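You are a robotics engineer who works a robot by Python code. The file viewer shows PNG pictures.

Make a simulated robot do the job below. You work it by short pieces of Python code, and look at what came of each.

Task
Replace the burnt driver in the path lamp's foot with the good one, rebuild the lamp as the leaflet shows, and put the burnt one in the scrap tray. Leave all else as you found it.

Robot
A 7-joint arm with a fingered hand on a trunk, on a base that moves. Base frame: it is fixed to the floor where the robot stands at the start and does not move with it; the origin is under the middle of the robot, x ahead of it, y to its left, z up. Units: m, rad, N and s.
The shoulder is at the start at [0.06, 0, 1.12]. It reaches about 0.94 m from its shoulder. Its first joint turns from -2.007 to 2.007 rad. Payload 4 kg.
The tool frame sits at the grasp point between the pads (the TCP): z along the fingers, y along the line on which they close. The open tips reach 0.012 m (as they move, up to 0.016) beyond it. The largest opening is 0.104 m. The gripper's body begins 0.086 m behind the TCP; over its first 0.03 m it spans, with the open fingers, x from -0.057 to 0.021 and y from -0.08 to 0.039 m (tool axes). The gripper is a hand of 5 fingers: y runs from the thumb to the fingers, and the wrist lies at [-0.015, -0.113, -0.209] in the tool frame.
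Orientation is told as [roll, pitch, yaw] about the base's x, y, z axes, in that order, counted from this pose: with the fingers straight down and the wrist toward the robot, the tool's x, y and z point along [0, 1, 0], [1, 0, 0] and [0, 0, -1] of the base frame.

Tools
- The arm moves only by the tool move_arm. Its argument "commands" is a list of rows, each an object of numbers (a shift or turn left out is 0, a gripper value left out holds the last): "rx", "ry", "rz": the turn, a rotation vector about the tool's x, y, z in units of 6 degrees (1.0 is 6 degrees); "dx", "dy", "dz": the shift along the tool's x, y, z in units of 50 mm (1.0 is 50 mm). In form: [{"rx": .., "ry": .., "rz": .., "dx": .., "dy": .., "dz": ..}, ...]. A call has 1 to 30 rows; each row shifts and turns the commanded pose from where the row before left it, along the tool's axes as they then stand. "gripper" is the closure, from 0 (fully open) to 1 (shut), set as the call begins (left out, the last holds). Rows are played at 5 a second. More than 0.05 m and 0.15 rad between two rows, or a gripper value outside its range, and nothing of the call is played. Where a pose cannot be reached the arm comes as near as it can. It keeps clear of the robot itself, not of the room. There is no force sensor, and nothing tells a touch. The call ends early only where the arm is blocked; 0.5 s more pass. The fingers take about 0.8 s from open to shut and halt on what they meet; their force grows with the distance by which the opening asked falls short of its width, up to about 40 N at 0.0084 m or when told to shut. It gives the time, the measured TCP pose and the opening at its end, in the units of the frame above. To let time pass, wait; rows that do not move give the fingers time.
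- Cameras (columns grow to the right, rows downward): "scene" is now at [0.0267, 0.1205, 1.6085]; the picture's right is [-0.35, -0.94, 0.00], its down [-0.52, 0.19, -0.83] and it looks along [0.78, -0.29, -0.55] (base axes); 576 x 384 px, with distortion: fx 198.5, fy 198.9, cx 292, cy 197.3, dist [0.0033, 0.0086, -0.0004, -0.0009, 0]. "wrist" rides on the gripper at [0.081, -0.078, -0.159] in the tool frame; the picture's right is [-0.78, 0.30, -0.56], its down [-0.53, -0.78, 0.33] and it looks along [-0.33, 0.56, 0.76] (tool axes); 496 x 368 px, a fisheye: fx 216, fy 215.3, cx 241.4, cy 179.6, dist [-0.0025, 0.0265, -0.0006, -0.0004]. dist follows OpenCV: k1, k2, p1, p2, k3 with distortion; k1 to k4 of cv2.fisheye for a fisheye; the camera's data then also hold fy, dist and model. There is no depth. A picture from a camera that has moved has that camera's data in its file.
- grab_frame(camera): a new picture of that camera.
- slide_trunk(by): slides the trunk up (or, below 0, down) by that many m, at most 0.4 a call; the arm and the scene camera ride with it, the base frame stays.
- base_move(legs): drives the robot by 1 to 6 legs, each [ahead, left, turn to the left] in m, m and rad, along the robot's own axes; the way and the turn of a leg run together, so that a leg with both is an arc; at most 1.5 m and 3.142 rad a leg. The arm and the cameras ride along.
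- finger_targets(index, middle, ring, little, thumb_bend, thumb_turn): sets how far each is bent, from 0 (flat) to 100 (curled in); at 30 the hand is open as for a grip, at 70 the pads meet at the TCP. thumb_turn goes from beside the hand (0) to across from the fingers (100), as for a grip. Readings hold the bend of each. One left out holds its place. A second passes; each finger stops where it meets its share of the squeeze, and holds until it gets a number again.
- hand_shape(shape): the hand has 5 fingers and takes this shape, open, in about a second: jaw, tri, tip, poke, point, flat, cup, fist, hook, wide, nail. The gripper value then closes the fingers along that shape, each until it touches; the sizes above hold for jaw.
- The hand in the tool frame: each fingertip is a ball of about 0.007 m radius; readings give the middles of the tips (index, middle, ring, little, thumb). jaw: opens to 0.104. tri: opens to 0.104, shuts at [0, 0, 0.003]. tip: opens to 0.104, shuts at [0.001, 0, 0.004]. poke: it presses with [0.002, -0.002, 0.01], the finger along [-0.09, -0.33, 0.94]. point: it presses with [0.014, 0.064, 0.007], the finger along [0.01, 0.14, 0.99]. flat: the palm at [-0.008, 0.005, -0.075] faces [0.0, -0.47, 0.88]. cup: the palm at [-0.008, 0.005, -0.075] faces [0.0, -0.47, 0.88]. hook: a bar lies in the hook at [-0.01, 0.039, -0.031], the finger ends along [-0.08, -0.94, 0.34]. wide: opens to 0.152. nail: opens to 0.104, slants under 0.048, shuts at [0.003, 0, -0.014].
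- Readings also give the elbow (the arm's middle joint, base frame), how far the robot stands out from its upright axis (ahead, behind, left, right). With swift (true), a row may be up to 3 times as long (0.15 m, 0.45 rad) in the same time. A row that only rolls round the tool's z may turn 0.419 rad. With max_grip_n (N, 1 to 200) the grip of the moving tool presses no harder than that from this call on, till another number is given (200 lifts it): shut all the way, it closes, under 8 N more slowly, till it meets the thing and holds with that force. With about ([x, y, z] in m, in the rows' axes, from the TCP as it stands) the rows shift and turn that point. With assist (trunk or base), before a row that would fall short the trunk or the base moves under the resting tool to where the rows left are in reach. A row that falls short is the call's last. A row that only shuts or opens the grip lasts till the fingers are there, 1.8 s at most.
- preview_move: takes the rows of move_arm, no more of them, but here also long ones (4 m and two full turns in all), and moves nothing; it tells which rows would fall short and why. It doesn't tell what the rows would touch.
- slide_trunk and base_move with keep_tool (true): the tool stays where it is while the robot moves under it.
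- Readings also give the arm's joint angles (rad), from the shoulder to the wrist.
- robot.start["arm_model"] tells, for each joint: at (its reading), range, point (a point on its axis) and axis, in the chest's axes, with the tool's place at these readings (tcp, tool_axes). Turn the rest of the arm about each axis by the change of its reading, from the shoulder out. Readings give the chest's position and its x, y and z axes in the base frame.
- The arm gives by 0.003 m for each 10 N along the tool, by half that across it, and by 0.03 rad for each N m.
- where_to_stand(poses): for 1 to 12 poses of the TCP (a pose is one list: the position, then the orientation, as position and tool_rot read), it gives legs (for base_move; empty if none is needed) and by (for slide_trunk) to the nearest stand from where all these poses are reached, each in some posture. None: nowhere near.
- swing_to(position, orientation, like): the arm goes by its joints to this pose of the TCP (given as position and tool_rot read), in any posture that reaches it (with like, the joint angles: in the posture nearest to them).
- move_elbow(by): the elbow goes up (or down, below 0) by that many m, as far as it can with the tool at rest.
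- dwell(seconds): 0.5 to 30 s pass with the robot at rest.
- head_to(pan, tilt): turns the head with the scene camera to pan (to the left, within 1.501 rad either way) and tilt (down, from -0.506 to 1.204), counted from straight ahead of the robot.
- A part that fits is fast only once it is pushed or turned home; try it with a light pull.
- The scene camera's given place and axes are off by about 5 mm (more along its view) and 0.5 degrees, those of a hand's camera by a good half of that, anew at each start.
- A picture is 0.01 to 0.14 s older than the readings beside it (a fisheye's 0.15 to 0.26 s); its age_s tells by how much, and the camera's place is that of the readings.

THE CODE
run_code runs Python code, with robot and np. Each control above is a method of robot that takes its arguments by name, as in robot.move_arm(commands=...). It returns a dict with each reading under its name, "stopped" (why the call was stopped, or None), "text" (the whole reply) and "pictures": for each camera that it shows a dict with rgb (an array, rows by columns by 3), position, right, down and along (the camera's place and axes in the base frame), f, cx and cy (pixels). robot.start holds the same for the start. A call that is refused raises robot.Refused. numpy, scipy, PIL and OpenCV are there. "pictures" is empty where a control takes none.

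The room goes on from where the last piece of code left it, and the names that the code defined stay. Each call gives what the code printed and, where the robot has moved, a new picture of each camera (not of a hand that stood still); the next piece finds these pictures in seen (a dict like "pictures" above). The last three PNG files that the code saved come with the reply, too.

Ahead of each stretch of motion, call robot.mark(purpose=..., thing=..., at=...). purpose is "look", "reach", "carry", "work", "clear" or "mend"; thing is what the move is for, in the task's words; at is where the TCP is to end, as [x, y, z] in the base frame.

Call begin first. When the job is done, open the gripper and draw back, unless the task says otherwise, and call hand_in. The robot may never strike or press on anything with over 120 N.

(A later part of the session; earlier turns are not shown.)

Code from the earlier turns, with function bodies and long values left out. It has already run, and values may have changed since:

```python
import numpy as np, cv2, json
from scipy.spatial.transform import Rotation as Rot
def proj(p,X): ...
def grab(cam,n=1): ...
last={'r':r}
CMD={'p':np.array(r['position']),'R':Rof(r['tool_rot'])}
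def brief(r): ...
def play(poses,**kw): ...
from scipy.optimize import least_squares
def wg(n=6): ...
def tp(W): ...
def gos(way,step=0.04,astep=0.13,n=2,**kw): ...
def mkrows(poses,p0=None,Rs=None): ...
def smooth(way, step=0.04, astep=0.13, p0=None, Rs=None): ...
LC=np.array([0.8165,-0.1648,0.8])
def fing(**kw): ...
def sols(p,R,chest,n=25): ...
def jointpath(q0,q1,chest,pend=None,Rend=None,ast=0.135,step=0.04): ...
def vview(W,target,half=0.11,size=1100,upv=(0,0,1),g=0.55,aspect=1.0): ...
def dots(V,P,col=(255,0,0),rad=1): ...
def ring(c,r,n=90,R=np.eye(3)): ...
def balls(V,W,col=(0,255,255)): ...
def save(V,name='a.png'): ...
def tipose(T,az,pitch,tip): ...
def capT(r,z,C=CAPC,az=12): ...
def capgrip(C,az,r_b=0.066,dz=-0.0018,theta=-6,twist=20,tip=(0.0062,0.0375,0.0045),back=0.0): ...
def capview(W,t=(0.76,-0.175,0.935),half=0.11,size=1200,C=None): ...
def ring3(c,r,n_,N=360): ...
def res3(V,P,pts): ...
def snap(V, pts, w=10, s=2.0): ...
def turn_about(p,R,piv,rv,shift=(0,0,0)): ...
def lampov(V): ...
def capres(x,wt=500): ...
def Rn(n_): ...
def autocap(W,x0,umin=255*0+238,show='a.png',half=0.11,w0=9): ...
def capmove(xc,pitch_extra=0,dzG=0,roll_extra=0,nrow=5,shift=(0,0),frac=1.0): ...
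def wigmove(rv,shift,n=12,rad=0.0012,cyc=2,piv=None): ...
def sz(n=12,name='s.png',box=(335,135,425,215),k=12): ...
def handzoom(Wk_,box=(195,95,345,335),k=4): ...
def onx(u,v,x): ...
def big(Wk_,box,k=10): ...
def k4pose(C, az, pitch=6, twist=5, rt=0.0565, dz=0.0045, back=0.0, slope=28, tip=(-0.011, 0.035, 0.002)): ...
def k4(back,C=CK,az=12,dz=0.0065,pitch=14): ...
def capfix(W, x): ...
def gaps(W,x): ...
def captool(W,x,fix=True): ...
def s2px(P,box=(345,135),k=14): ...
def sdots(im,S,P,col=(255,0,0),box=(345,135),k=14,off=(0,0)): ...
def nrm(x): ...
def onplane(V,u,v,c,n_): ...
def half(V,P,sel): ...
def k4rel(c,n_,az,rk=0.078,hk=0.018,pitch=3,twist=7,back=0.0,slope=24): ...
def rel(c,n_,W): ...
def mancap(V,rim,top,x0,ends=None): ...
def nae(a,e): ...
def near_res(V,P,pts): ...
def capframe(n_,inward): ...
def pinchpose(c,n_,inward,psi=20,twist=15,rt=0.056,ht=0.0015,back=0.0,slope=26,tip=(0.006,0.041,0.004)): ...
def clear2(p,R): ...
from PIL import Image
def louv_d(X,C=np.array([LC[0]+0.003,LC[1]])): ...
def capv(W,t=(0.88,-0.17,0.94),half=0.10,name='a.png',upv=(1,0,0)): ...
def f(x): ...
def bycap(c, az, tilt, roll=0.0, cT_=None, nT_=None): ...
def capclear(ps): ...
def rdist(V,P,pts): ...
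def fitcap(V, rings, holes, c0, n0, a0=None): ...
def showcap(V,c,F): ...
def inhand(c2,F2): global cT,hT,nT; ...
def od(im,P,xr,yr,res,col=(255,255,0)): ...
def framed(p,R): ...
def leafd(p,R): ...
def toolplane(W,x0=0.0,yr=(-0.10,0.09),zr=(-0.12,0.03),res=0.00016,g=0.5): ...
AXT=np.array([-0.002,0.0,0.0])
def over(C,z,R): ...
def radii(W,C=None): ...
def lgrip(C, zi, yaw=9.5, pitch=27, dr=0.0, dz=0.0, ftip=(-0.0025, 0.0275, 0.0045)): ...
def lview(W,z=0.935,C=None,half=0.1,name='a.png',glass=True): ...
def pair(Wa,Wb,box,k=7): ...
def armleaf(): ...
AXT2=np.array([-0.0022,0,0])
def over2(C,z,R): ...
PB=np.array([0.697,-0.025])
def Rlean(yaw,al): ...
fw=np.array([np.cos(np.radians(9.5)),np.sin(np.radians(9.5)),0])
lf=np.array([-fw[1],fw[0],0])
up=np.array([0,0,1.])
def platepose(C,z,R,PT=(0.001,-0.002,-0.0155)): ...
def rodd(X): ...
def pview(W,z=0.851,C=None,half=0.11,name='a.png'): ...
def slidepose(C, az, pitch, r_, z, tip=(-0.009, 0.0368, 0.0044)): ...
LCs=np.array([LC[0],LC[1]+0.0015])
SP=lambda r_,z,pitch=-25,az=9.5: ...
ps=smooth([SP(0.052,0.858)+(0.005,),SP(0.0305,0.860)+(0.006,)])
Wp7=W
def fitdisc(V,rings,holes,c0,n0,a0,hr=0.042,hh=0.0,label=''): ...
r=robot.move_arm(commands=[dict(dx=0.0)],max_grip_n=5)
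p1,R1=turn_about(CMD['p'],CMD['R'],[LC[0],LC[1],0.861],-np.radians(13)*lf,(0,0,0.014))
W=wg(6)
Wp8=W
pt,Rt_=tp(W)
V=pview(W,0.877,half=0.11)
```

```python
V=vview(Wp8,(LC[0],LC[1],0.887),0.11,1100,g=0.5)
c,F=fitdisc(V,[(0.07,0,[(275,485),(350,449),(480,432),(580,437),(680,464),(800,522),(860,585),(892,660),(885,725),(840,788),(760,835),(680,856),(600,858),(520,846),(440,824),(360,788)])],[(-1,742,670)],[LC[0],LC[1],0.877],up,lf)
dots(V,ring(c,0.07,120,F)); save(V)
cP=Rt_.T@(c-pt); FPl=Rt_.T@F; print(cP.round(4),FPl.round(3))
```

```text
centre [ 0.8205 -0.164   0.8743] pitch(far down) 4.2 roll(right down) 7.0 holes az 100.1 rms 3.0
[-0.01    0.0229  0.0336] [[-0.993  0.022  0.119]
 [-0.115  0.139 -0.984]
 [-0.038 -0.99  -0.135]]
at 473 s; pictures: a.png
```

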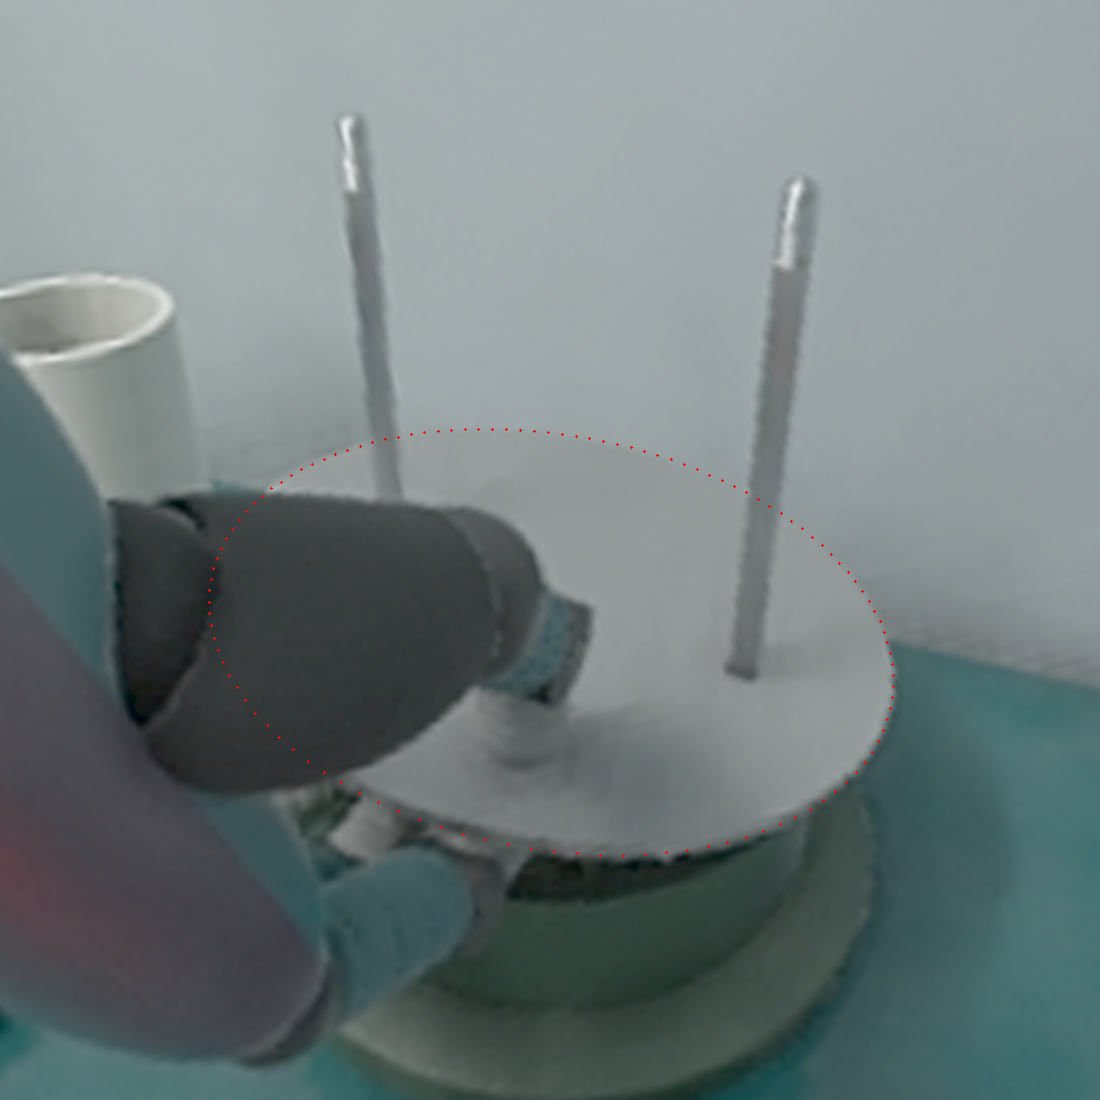

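```python
r=robot.move_arm(commands=[dict(dx=0.0)],max_grip_n=12); last['r']=r
fing(thumb_bend=86,thumb_turn=100)
p2,R2=turn_about(CMD['p'],CMD['R'],[LC[0],LC[1],0.874],-np.radians(3)*lf-np.radians(5)*fw,(0,0,0.03))
gos([(p2,R2,0.007)],astep=0.05,n=1); print(last['r']['bend'],last['r']['fingertips'])
wg(2); W=wg(6); Wp9=W; pt,Rt_=tp(W)
V=vview(W,(LC[0],LC[1],0.91),0.11,1100,g=0.5); dots(V,ring(pt+Rt_@cP,0.07,120,Rt_@FPl)); balls(V,W); save(V)
```

```text
bend [48.0, 47.0, 48.0, 45.0, 83.0, 96.0] open 0.0119 
  tips [[0.0063, 0.0361, 0.0037], [-0.0104, 0.0351, 0.0052], [-0.0282, 0.0368, -0.0002], [-0.0425, 0.0407, -0.0125], [0.0143, 0.014, -0.0085]] 
  span [0.0265 0.0353 0.0489 0.0629]
t 477.4 pos [0.79, -0.1754, 0.9332] rpy [  27.5   79.6 -143.5] open 0.0083 stopped None
   q [0.593, 0.878, 0.454, 1.676, 0.101, -0.068, 2.423] elbow [0.3691, -0.2094, 1.3426] bend [48.0, 48.0, 48.0, 45.0, 87.0, 100.0]
   err mm [-0.2 -1.2 -0.1] deg [ 0.2   0.25 -0.03]
[48.0, 48.0, 48.0, 45.0, 87.0, 100.0] [[0.0061, 0.035, 0.0042], [-0.0104, 0.0351, 0.0052], [-0.0282, 0.0368, -0.0002], [-0.0428, 0.0407, -0.0117], [0.0085, 0.0196, -0.0135]]
true [ 0.7907 -0.1768  0.934 ] [  27.62   79.59 -143.47] minus cmd [ 0.4 -2.6  0.7]
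at 477 s; pictures: scene, wrist, a.png
```

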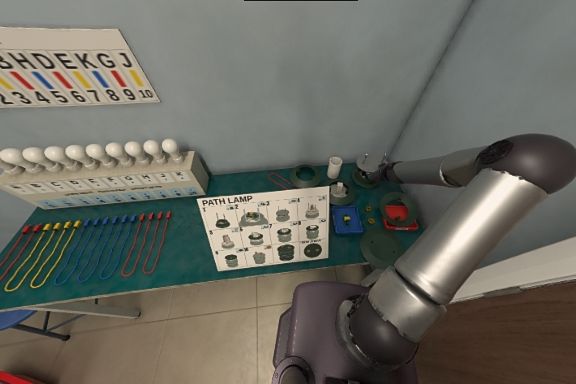

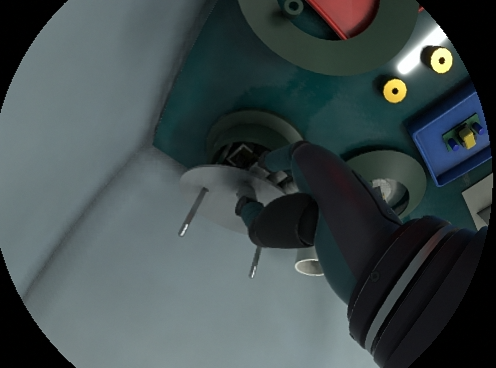

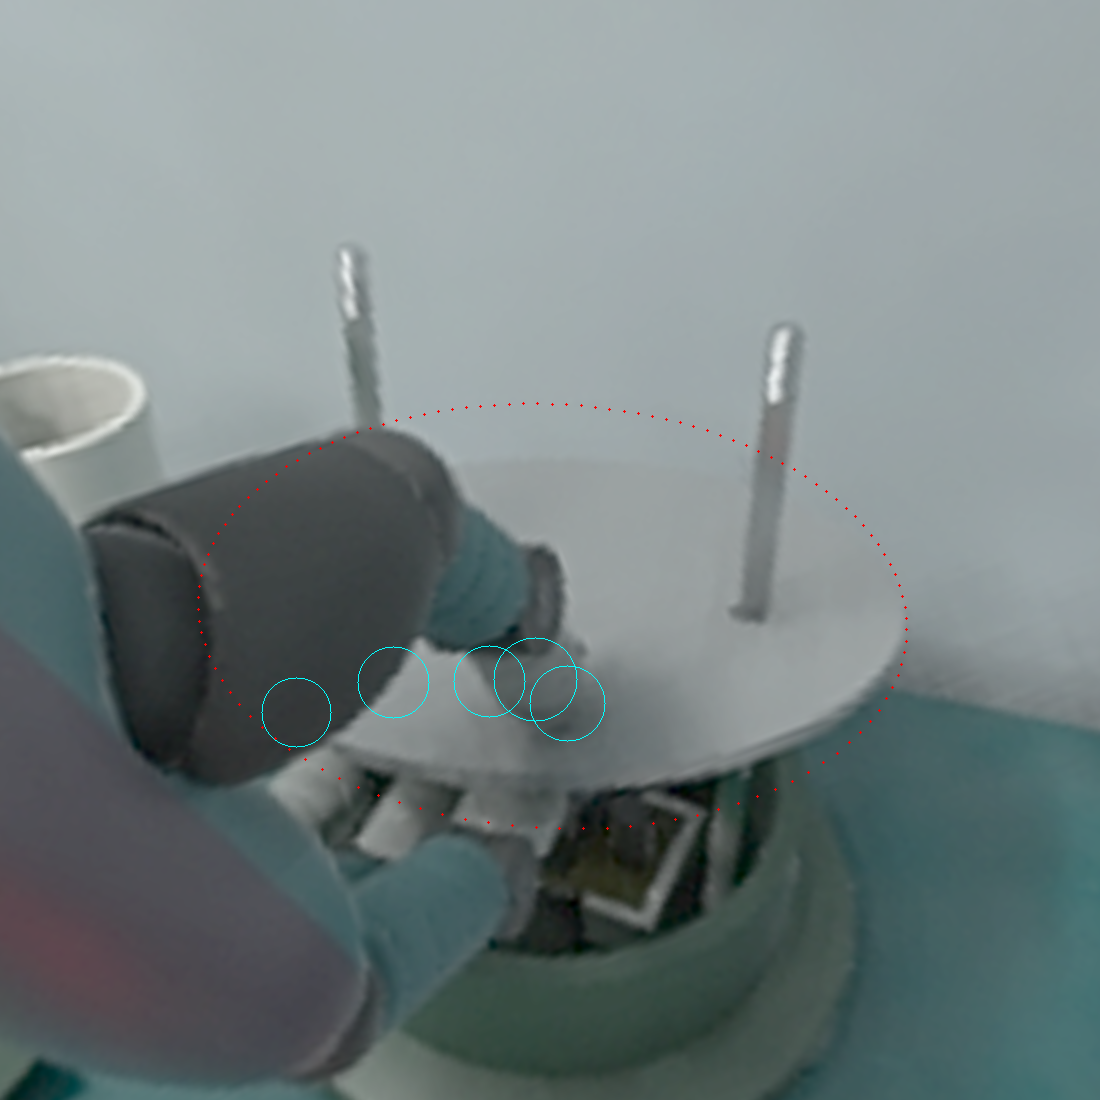

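```python
fing(index=52,middle=50,ring=50)
wg(2); W=wg(6); Wp10=W; pt,Rt_=tp(W)
V=vview(W,(LC[0],LC[1],0.91),0.11,1100,g=0.5); dots(V,ring(pt+Rt_@cP,0.07,120,Rt_@FPl)); balls(V,W); save(V)
```

```text
bend [51.0, 49.0, 50.0, 44.0, 86.0, 100.0] open 0.0065 
  tips [[0.0042, 0.0323, 0.0033], [-0.0112, 0.0349, 0.0044], [-0.0279, 0.034, 0.0005], [-0.0413, 0.0419, -0.0121], [0.0054, 0.0198, -0.0141]] 
  span [0.0215 0.0291 0.039  0.0517]
true [ 0.7919 -0.1756  0.9339] [  27.58   79.72 -143.47] minus cmd [ 1.7 -1.4  0.7]
at 479 s; pictures: scene, wrist, a.png
```

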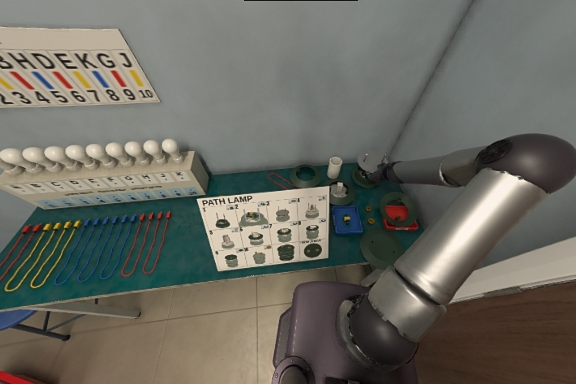

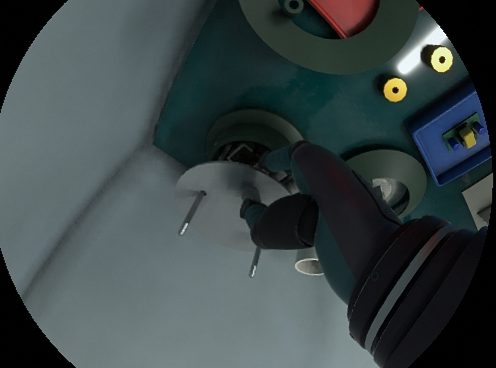

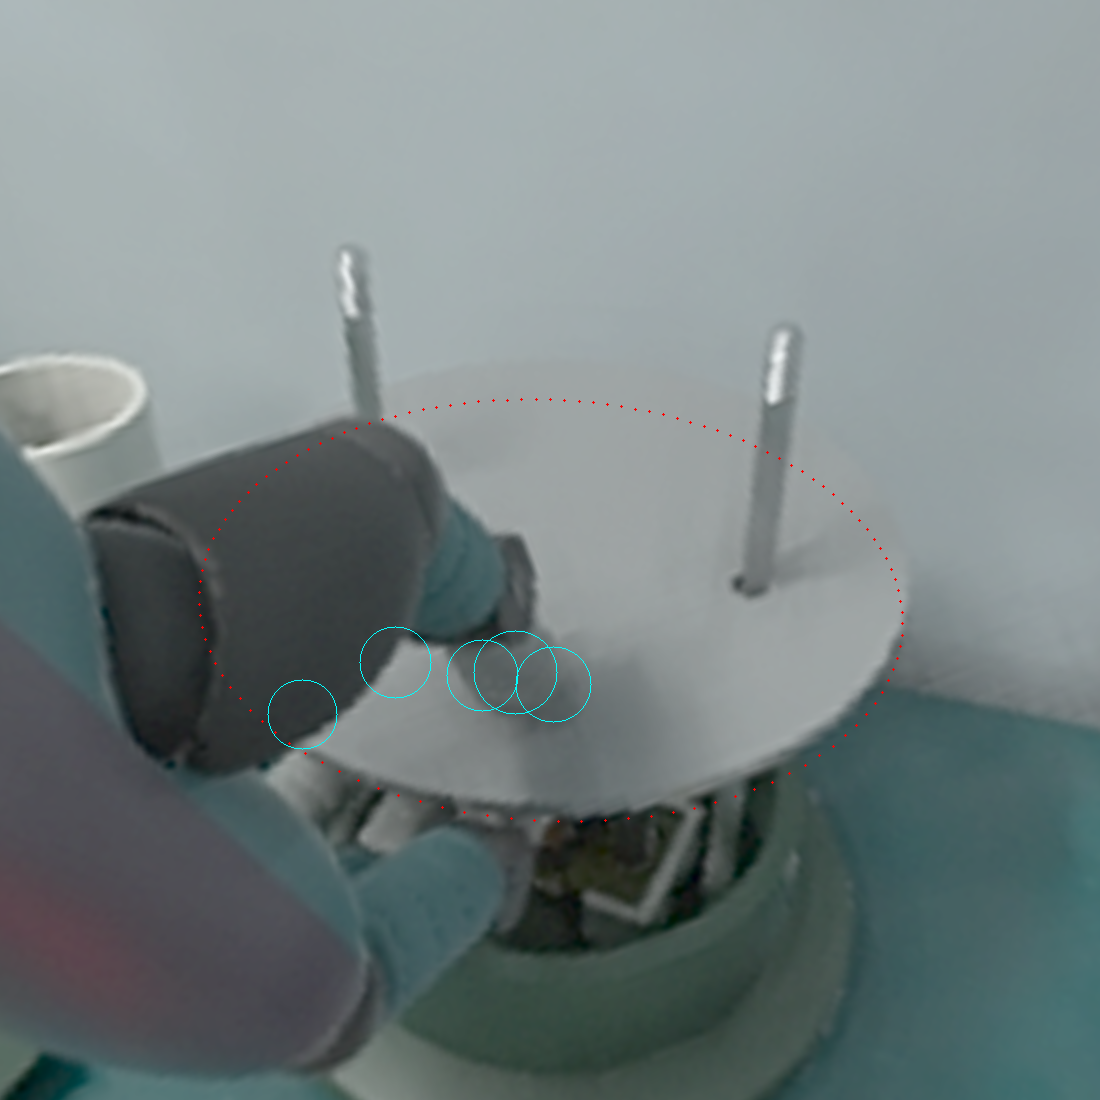

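```python
V=vview(Wp10,(LC[0],LC[1],0.91),0.11,1100,g=0.5)
c,F=fitdisc(V,[(0.07,0,[(420,384),(520,362),(640,368),(740,394),(830,452),(885,520),(908,590),(895,660),(850,718),(780,765),(700,794),(610,808),(520,803),(430,786),(360,764),(310,738)])],[(-1,750,584)],[LC[0],LC[1],0.91],up,lf)
cP=Rt_.T@(c-pt); FPl=Rt_.T@F; print(cP.round(4),FPl[:,2].round(3))
rv=np.cross(F[:,2],up); p3,R3=turn_about(CMD['p'],CMD['R'],[LC[0],LC[1],c[2]],rv)
gos([(p3+[0,0,0.015],R3,0.006),(p3+[0,0,0.045],R3,0.009),(p3+[0,0,0.068],R3,0.006)],astep=0.05,n=1); print(last['r']['bend'],last['r']['fingertips'])
wg(2); W=wg(6); Wp11=W; pt,Rt_=tp(W); PLATE_OFF=(CMD['p'].copy(),CMD['R'].copy())
V=vview(W,(LC[0],LC[1],0.97),0.11,1100,g=0.5); dots(V,ring(pt+Rt_@cP,0.07,120,Rt_@FPl)); balls(V,W); save(V)
S=sz(12,'s.png',(340,120,410,200),11)
```

```text
centre [ 0.8231 -0.1624  0.9095] pitch(far down) -2.7 roll(right down) 3.2 holes az 103.6 rms 5.2
[-0.0099  0.0182  0.0362] [ 0.138 -0.969 -0.204]
t 481.5 pos [0.7922, -0.1728, 1.0025] rpy [  34.3   75.8 -136.6] open 0.0066 stopped None
   q [0.44, 0.682, 0.281, 1.662, 0.192, 0.112, 2.45] elbow [0.3448, -0.1534, 1.3916] bend [50.0, 50.0, 50.0, 45.0, 86.0, 100.0]
   err mm [ 1.  -0.2 -0.3] deg [0.22 0.09 0.22]
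[50.0, 50.0, 50.0, 45.0, 86.0, 100.0] [[0.0051, 0.0331, 0.0047], [-0.0112, 0.0349, 0.0044], [-0.0279, 0.034, 0.0005], [-0.0413, 0.0419, -0.0121], [0.0062, 0.0206, -0.0137]]
true [ 0.7928 -0.175   1.0044] [  34.51   75.78 -136.55] minus cmd [ 1.6 -2.4  1.6]
at 481 s; pictures: scene, wrist, a.png, s.png
```

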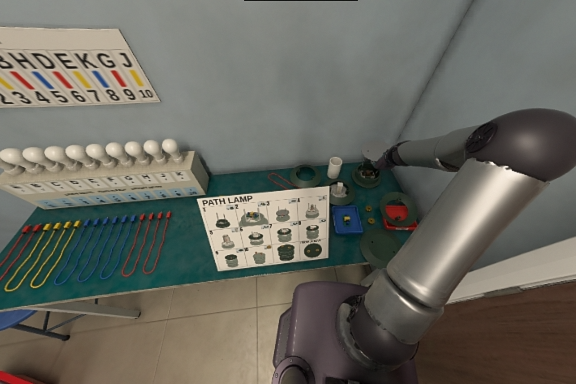

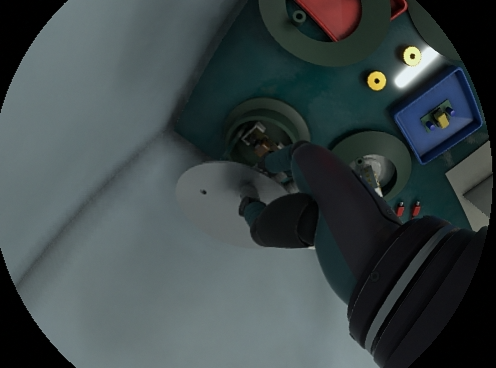

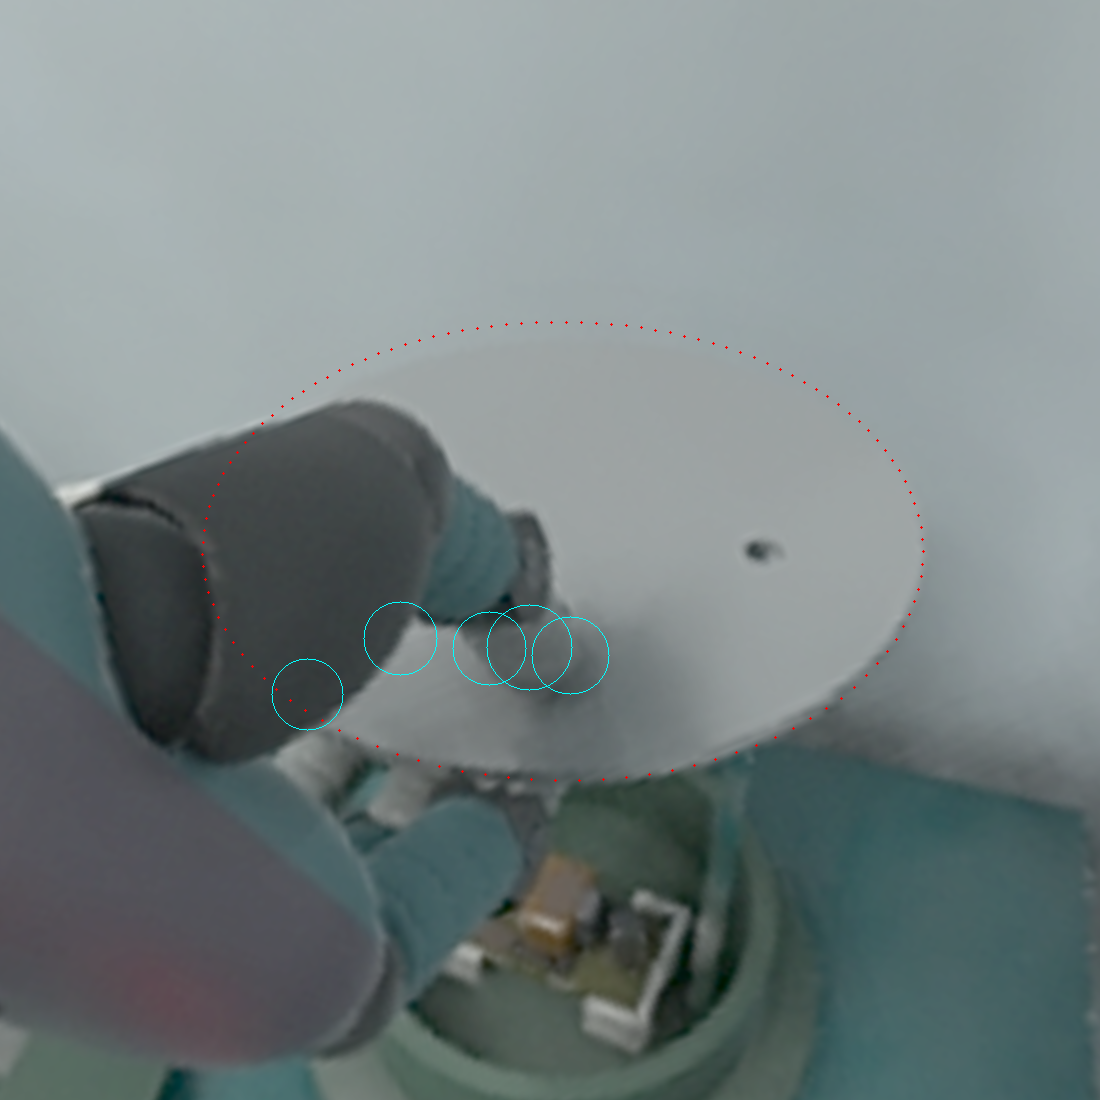

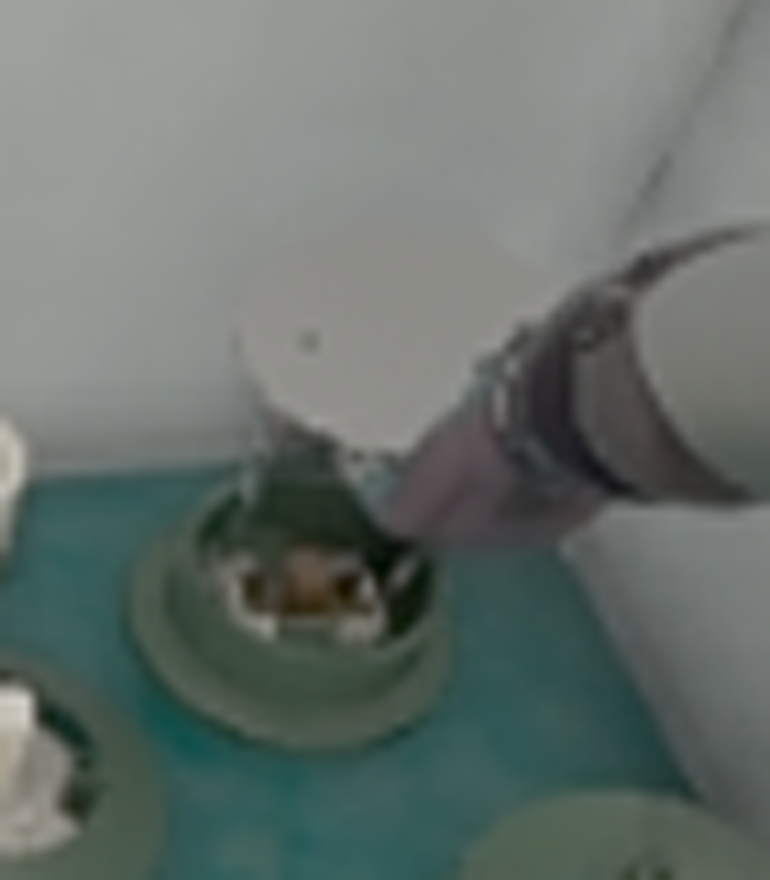

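```python
def byobj(c,az,cO,FO,pitch=0,roll=0):
    # tool pose that holds the disc level (or pitched, far side down) with its hole line at az+90
    Fw=Rot.from_euler('ZYX',[az,pitch,roll],degrees=True).as_matrix()@np.array([[0,-1,0],[1,0,0],[0,0,1.]])
    R=Fw@FO.T; return np.array(c)-R@cO,R
V=vview(Wp11,(LC[0],LC[1],0.97),0.11,1100,g=0.5)
c,F=fitdisc(V,[(0.07,0,[(430,350),(520,333),(640,336),(740,360),(830,408),(895,480),(923,555),(905,635),(860,688),(790,735),(700,764),(600,779),(500,772),(420,756),(340,726)])],[(-1,763,550)],[LC[0],LC[1],0.978],up,lf)
cP=Rt_.T@(c-pt); FPl=Rt_.T@F; print(cP.round(4))
azP=24; hP=np.array([np.cos(np.radians(azP)),np.sin(np.radians(azP)),0]); GP=np.array([0.8125,0.0025,0.895])-0.013*hP
way=[byobj([0.812,-0.12,0.995],13,cP,FPl)+(0.025,),byobj([0.80,-0.03,0.975],21,cP,FPl)+(0.03,),byobj(GP+[0,0,0.025],azP,cP,FPl)+(0.02,)]
ps=smooth(way,0.03,0.08); t=robot.preview_move(commands=mkrows(ps))['text']; print(t[:30],min(leafd(*a) for a in ps))
if t.startswith('every'):
    play(ps+[ps[-1]]); print(last['r']['bend'],last['r']['fingertips'],armleaf())
    wg(2); W=wg(6); Wp12=W; pt,Rt_=tp(W)
    V=vview(W,(0.805,0.0,0.88),0.12,1100,g=0.5); dots(V,ring(pt+Rt_@cP,0.07,120,Rt_@FPl)); balls(V,W); dots(V,ring([0.8125,0.0025,0.892],0.0295),(0,255,0)); dots(V,ring([0.8125,0.0025,0.8],0.031),(0,255,0)); save(V)
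    S=sz(12,'s.png',(305,130,405,205),10); Sd=S
```

```text
centre [ 0.8239 -0.1635  0.9763] pitch(far down) 1.1 roll(right down) 0.3 holes az 103.4 rms 4.3
[-0.0099  0.0198  0.0374]
every row is in reach
fingerti 0.071
t 484.3 pos [0.7717, -0.021, 0.9475] rpy [  38.9   76.8 -121.8] open 0.0066 stopped None
   q [0.202, 0.75, 0.283, 1.791, 0.126, -0.12, 2.539] elbow [0.381, -0.1081, 1.3732] bend [50.0, 49.0, 50.0, 44.0, 86.0, 100.0]
   err mm [ 0.1 -1.1 -0. ] deg [ 0.1  -0.25 -0.06]
[50.0, 49.0, 50.0, 44.0, 86.0, 100.0] [[0.0051, 0.0331, 0.0047], [-0.0112, 0.0349, 0.0044], [-0.0279, 0.034, 0.0005], [-0.0432, 0.0438, -0.0127], [0.0062, 0.0206, -0.0137]] 0.119
true [ 0.7734 -0.0208  0.9506] [  38.79   76.77 -121.93] minus cmd [ 1.7 -1.   3. ]
at 484 s; pictures: scene, wrist, a.png, s.png
```

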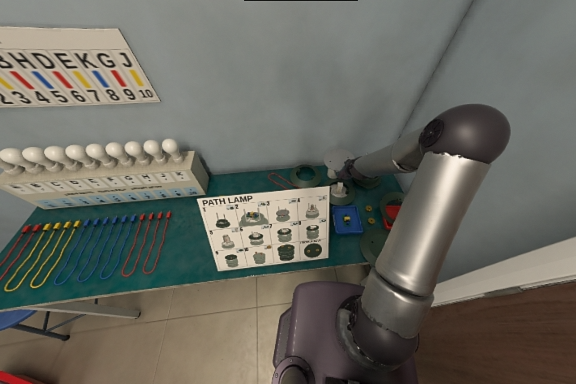

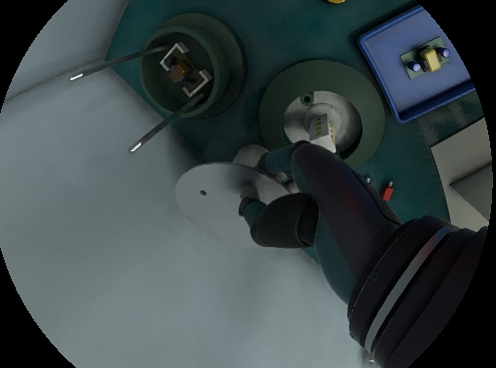

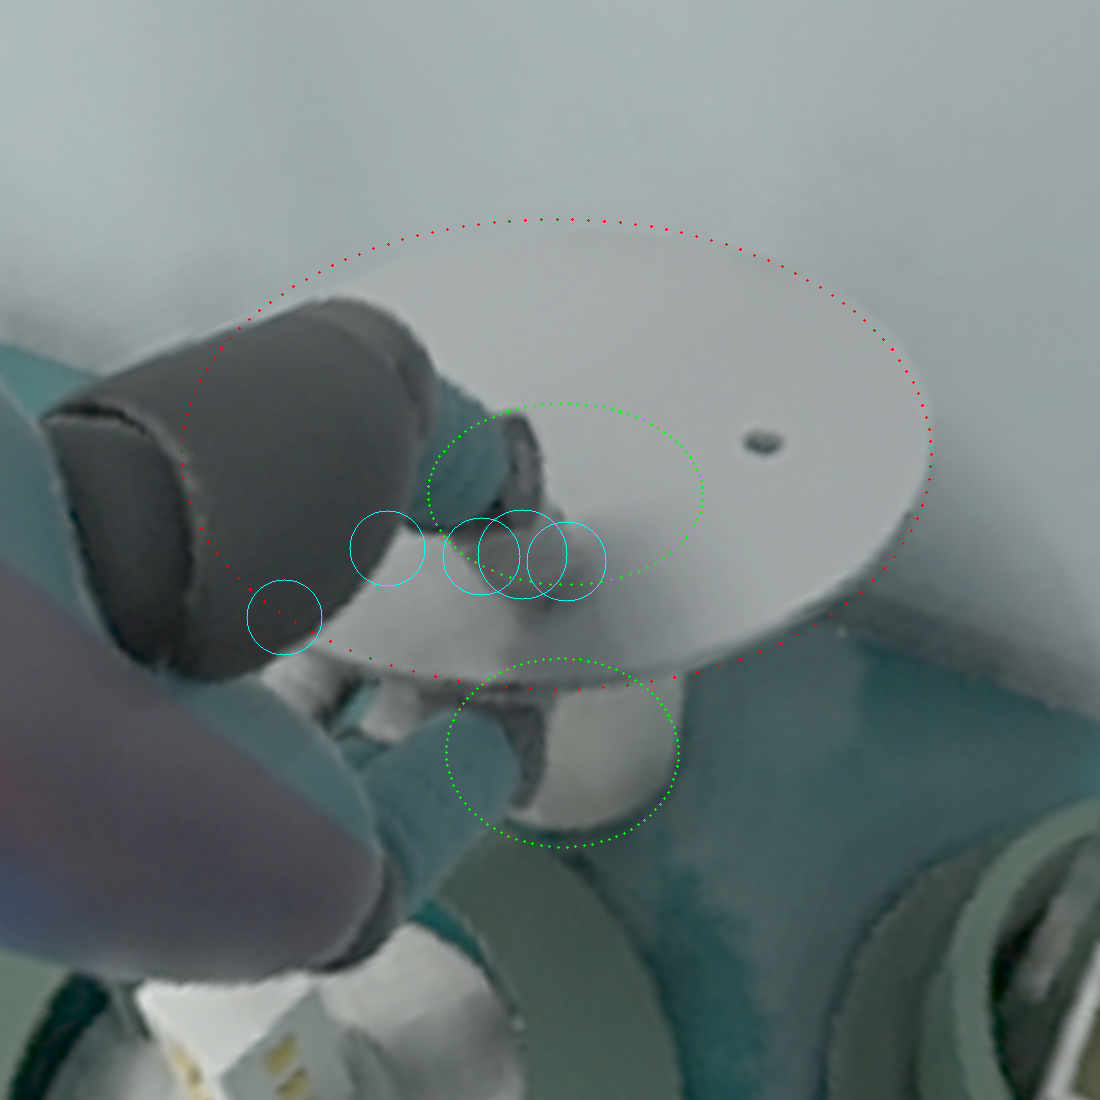

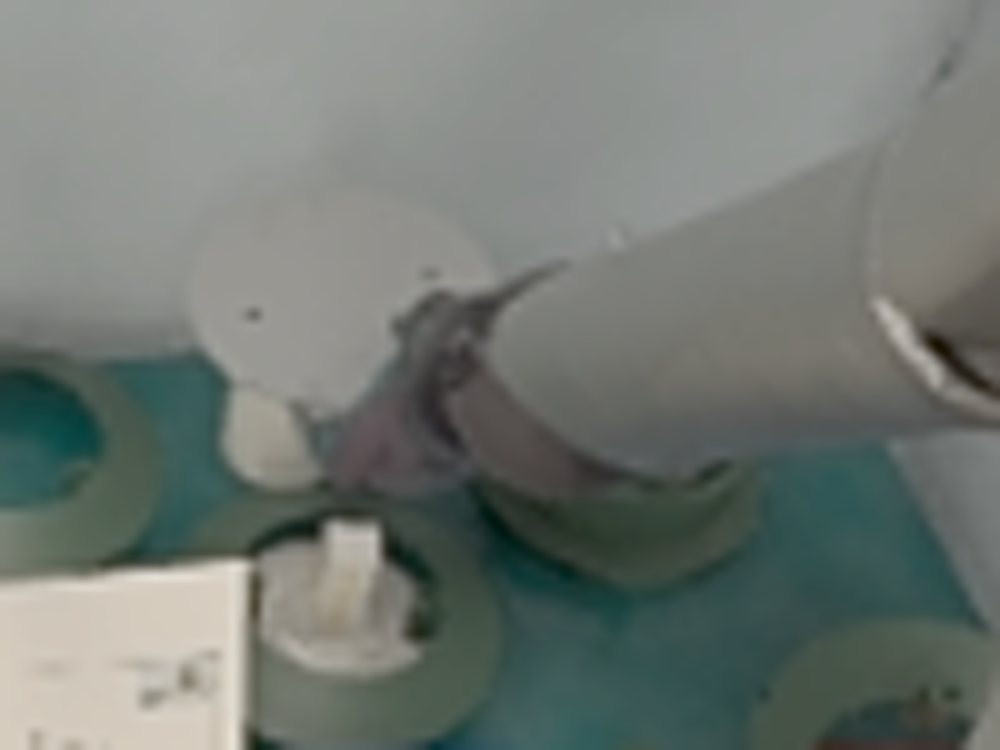

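```python
GP2=GP+0.001*hP
gos([byobj(GP2+[0,0,0.006],azP,cP,FPl)+(0.007,),byobj(GP2+[0,0,-0.0015],azP,cP,FPl)+(0.0025,)],n=1); print(last['r']['bend'],last['r']['fingertips'])
wg(2); W=wg(6); Wp13=W; pt,Rt_=tp(W); PLATE_PARK=(CMD['p'].copy(),CMD['R'].copy())
Image.fromarray(np.hstack([big(Wp12,(165,135,325,270),4),big(Wp13,(165,135,325,270),4)])).save('b.png')
V=vview(Wp12,(LC[0],LC[1],0.83),0.08,1100,g=0.5); lampov(V); save(V)
```

```text
t 485.9 pos [0.7726, -0.0208, 0.924] rpy [  38.9   76.8 -121.8] open 0.0064 stopped None
   q [0.208, 0.817, 0.293, 1.78, 0.12, -0.175, 2.524] elbow [0.3986, -0.1113, 1.359] bend [50.0, 49.0, 50.0, 44.0, 86.0, 100.0]
   err mm [ 0.1 -1.3  3. ] deg [ 0.1  -0.25 -0.06]
[50.0, 49.0, 50.0, 44.0, 86.0, 100.0] [[0.0051, 0.0331, 0.0047], [-0.0112, 0.0349, 0.0044], [-0.0279, 0.034, 0.0005], [-0.0432, 0.0438, -0.0127], [0.0062, 0.0206, -0.0137]]
true [ 0.7727 -0.0202  0.9242] [  38.55   76.82 -122.11] minus cmd [ 0.2 -0.7  3.2]
at 486 s; pictures: scene, wrist, b.png, a.png
```

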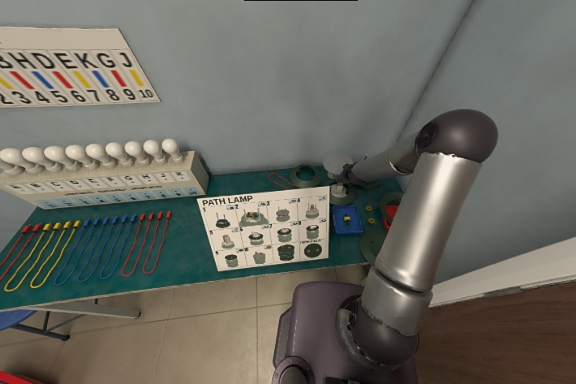

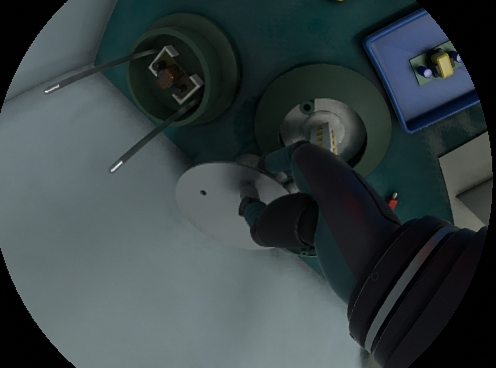

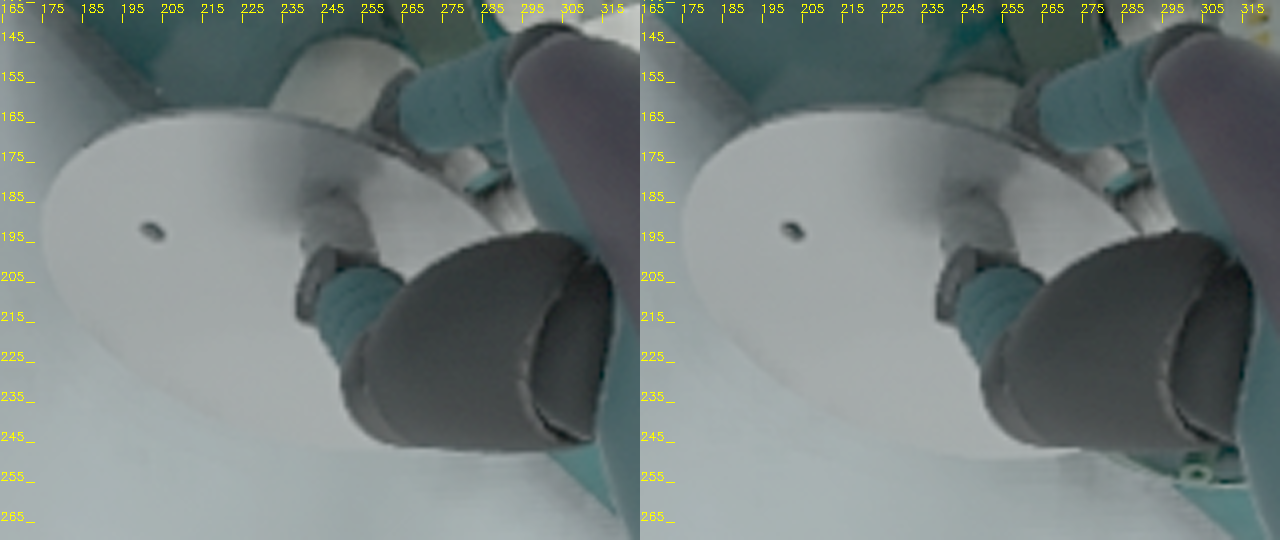

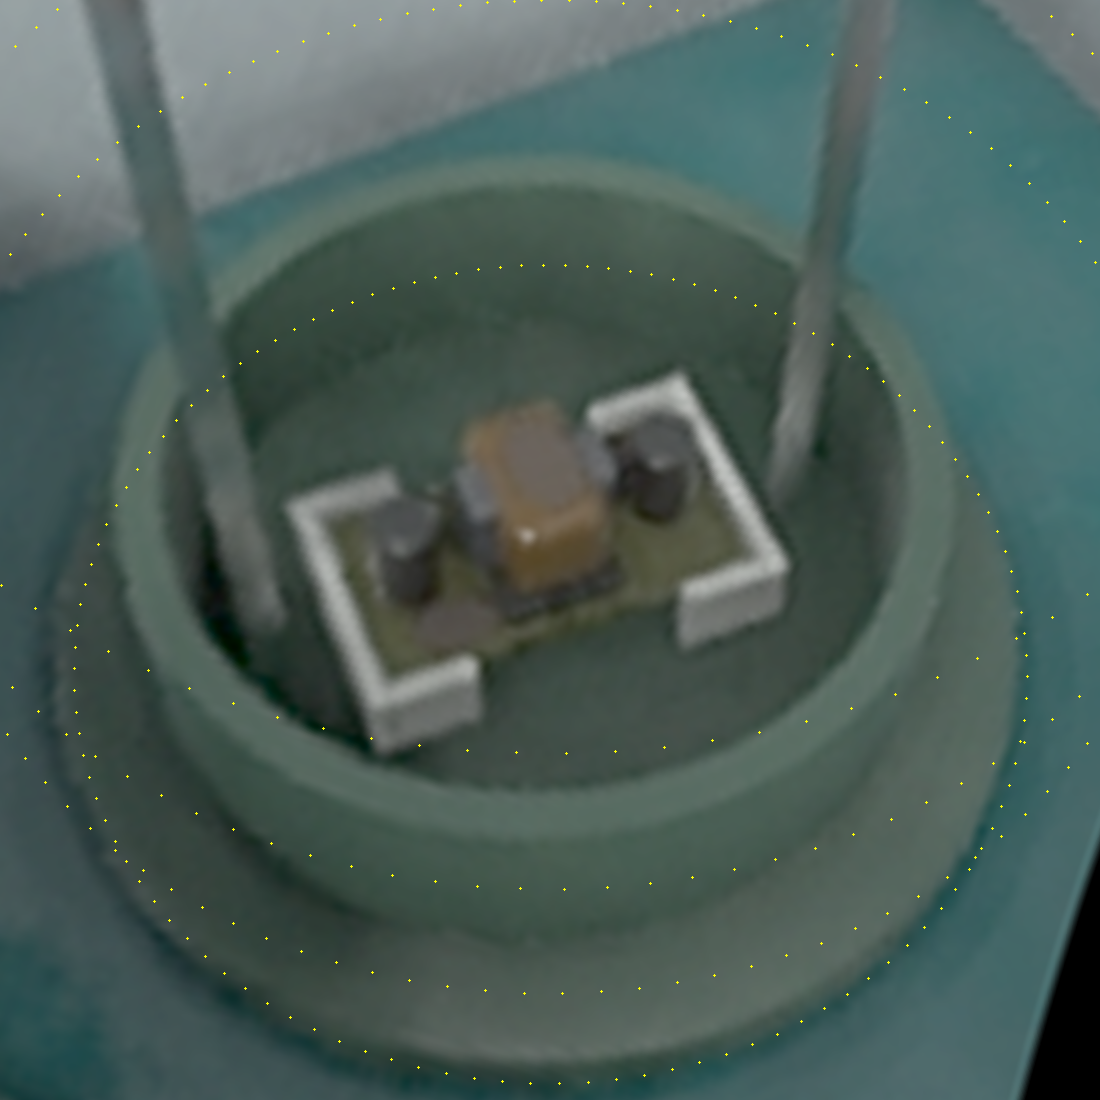

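```python
FU=np.array([[x,y+dy,z+dz,r_] for x,dy,dz in ((0.006,0,0),(-0.011,0.002,0),(-0.028,0.002,-0.003),(-0.043,0.004,-0.015)) for y,z,r_ in ((0.038,0.004,0.007),(0.041,-0.012,0.009),(0.045,-0.031,0.011),(0.039,-0.048,0.010),(0.031,-0.066,0.011))])
def boxd(X,c,h): return np.linalg.norm(np.maximum(np.abs(X-np.array(c))-np.array(h),0),axis=1)
def towerd(p,R): return (boxd(p+FU[:,:3]@R.T,[PB[0],PB[1],0.83],[0.012,0.012,0.037])-FU[:,3]).min().round(4)
p0,R0_=CMD['p'].copy(),CMD['R']; tipw=p0+R0_@np.array([-0.011,0.038,0.004]); lP=np.cross(up,hP)
dW=-np.array([np.cos(np.radians(38)),np.sin(np.radians(38)),0])
way=[turn_about(p0,R0_,tipw,np.radians(a)*lP,s*dW+[0,0,dz])+(0.012,) for s,a,dz in ((0.02,3,0.001),(0.04,10,0.002),(0.058,17,0.006))]
way.append((way[-1][0]+[-0.005,-0.02,0.05],way[-1][1],0.025))
ps=smooth(way,0.02,0.07); print([towerd(*a) for a in [(p0,R0_)]+ps])
def plated(p,R):
    X=p+FU[:,:3]@R.T; return (np.hypot(np.maximum(np.linalg.norm(X[:,:2]-GP2[:2],axis=1)-0.07,0),np.maximum(np.abs(X[:,2]-0.8935)-0.0015,0))-FU[:,3]).min().round(4)
print([plated(*a) for a in [(p0,R0_)]+ps])
```

```text
[np.float64(0.0017), np.float64(-0.0), np.float64(0.0023), np.float64(0.0057), np.float64(0.0071), np.float64(0.0099), np.float64(0.0138), np.float64(0.0334), np.float64(0.063)]
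[np.float64(-0.0019), np.float64(-0.0025), np.float64(-0.0004), np.float64(0.0), np.float64(0.0067), np.float64(0.0137), np.float64(0.0199), np.float64(0.0282), np.float64(0.0487)]
at 486 s; pictures: none, as the robot has not moved
```

```python
import inspect
wg(2); W=wg(6); S=grab('scene',10)
Image.fromarray(cv2.resize(S['rgb'],None,fx=2.5,fy=2.5,interpolation=cv2.INTER_CUBIC)).save('s.png')
Image.fromarray(cv2.resize(W['rgb'],None,fx=2.5,fy=2.5,interpolation=cv2.INTER_CUBIC)).save('w.png')
brief(last['r']); print(last['r']['text'])
print(FU.shape, AXT, AXT2)
```

```text
t 485.9 pos [0.7726, -0.0208, 0.924] rpy [  38.9   76.8 -121.8] open 0.0064 stopped None
   q [0.208, 0.817, 0.293, 1.78, 0.12, -0.175, 2.524] elbow [0.3986, -0.1113, 1.359] bend [50.0, 49.0, 50.0, 44.0, 86.0, 100.0]
time_s: 485.9
position: [0.7726, -0.0208, 0.924]
tool_rot: [0.679, 1.34, -2.125]
opening: 0.0064
shape: fingers
bend: [50.0, 49.0, 50.0, 44.0, 86.0, 100.0]
fingertips: [[0.0051, 0.0331, 0.0047], [-0.0112, 0.0349, 0.0044], [-0.0279, 0.034, 0.0005], [-0.0432, 0.0438, -0.0127], [0.0062, 0.0206, -0.0137]]
joint angles: [0.208, 0.817, 0.293, 1.78, 0.12, -0.175, 2.524]
elbow: [0.3986, -0.1113, 1.359]
joints allow a turn about the tool's z of: [2.269, -2.618]
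trunk travel left (down, up): [-0.699, 0.291]
robot x, y, heading: [0.087, -0.0595, 0.008]
stands out: [0.699, 0.276, 0.276, 0.276]
chest position: [0.0894, -0.0597, 1.1198]
chest axes: [[1.0, 0.0015, -0.0018], [-0.0015, 1.0, -0.0005], [0.0018, 0.0005, 1.0]]
head pan, tilt: [0.15, 0.951]
(20, 4) [-0.002  0.     0.   ] [-0.0022  0.      0.    ]
at 486 s; pictures: s.png, w.png
```

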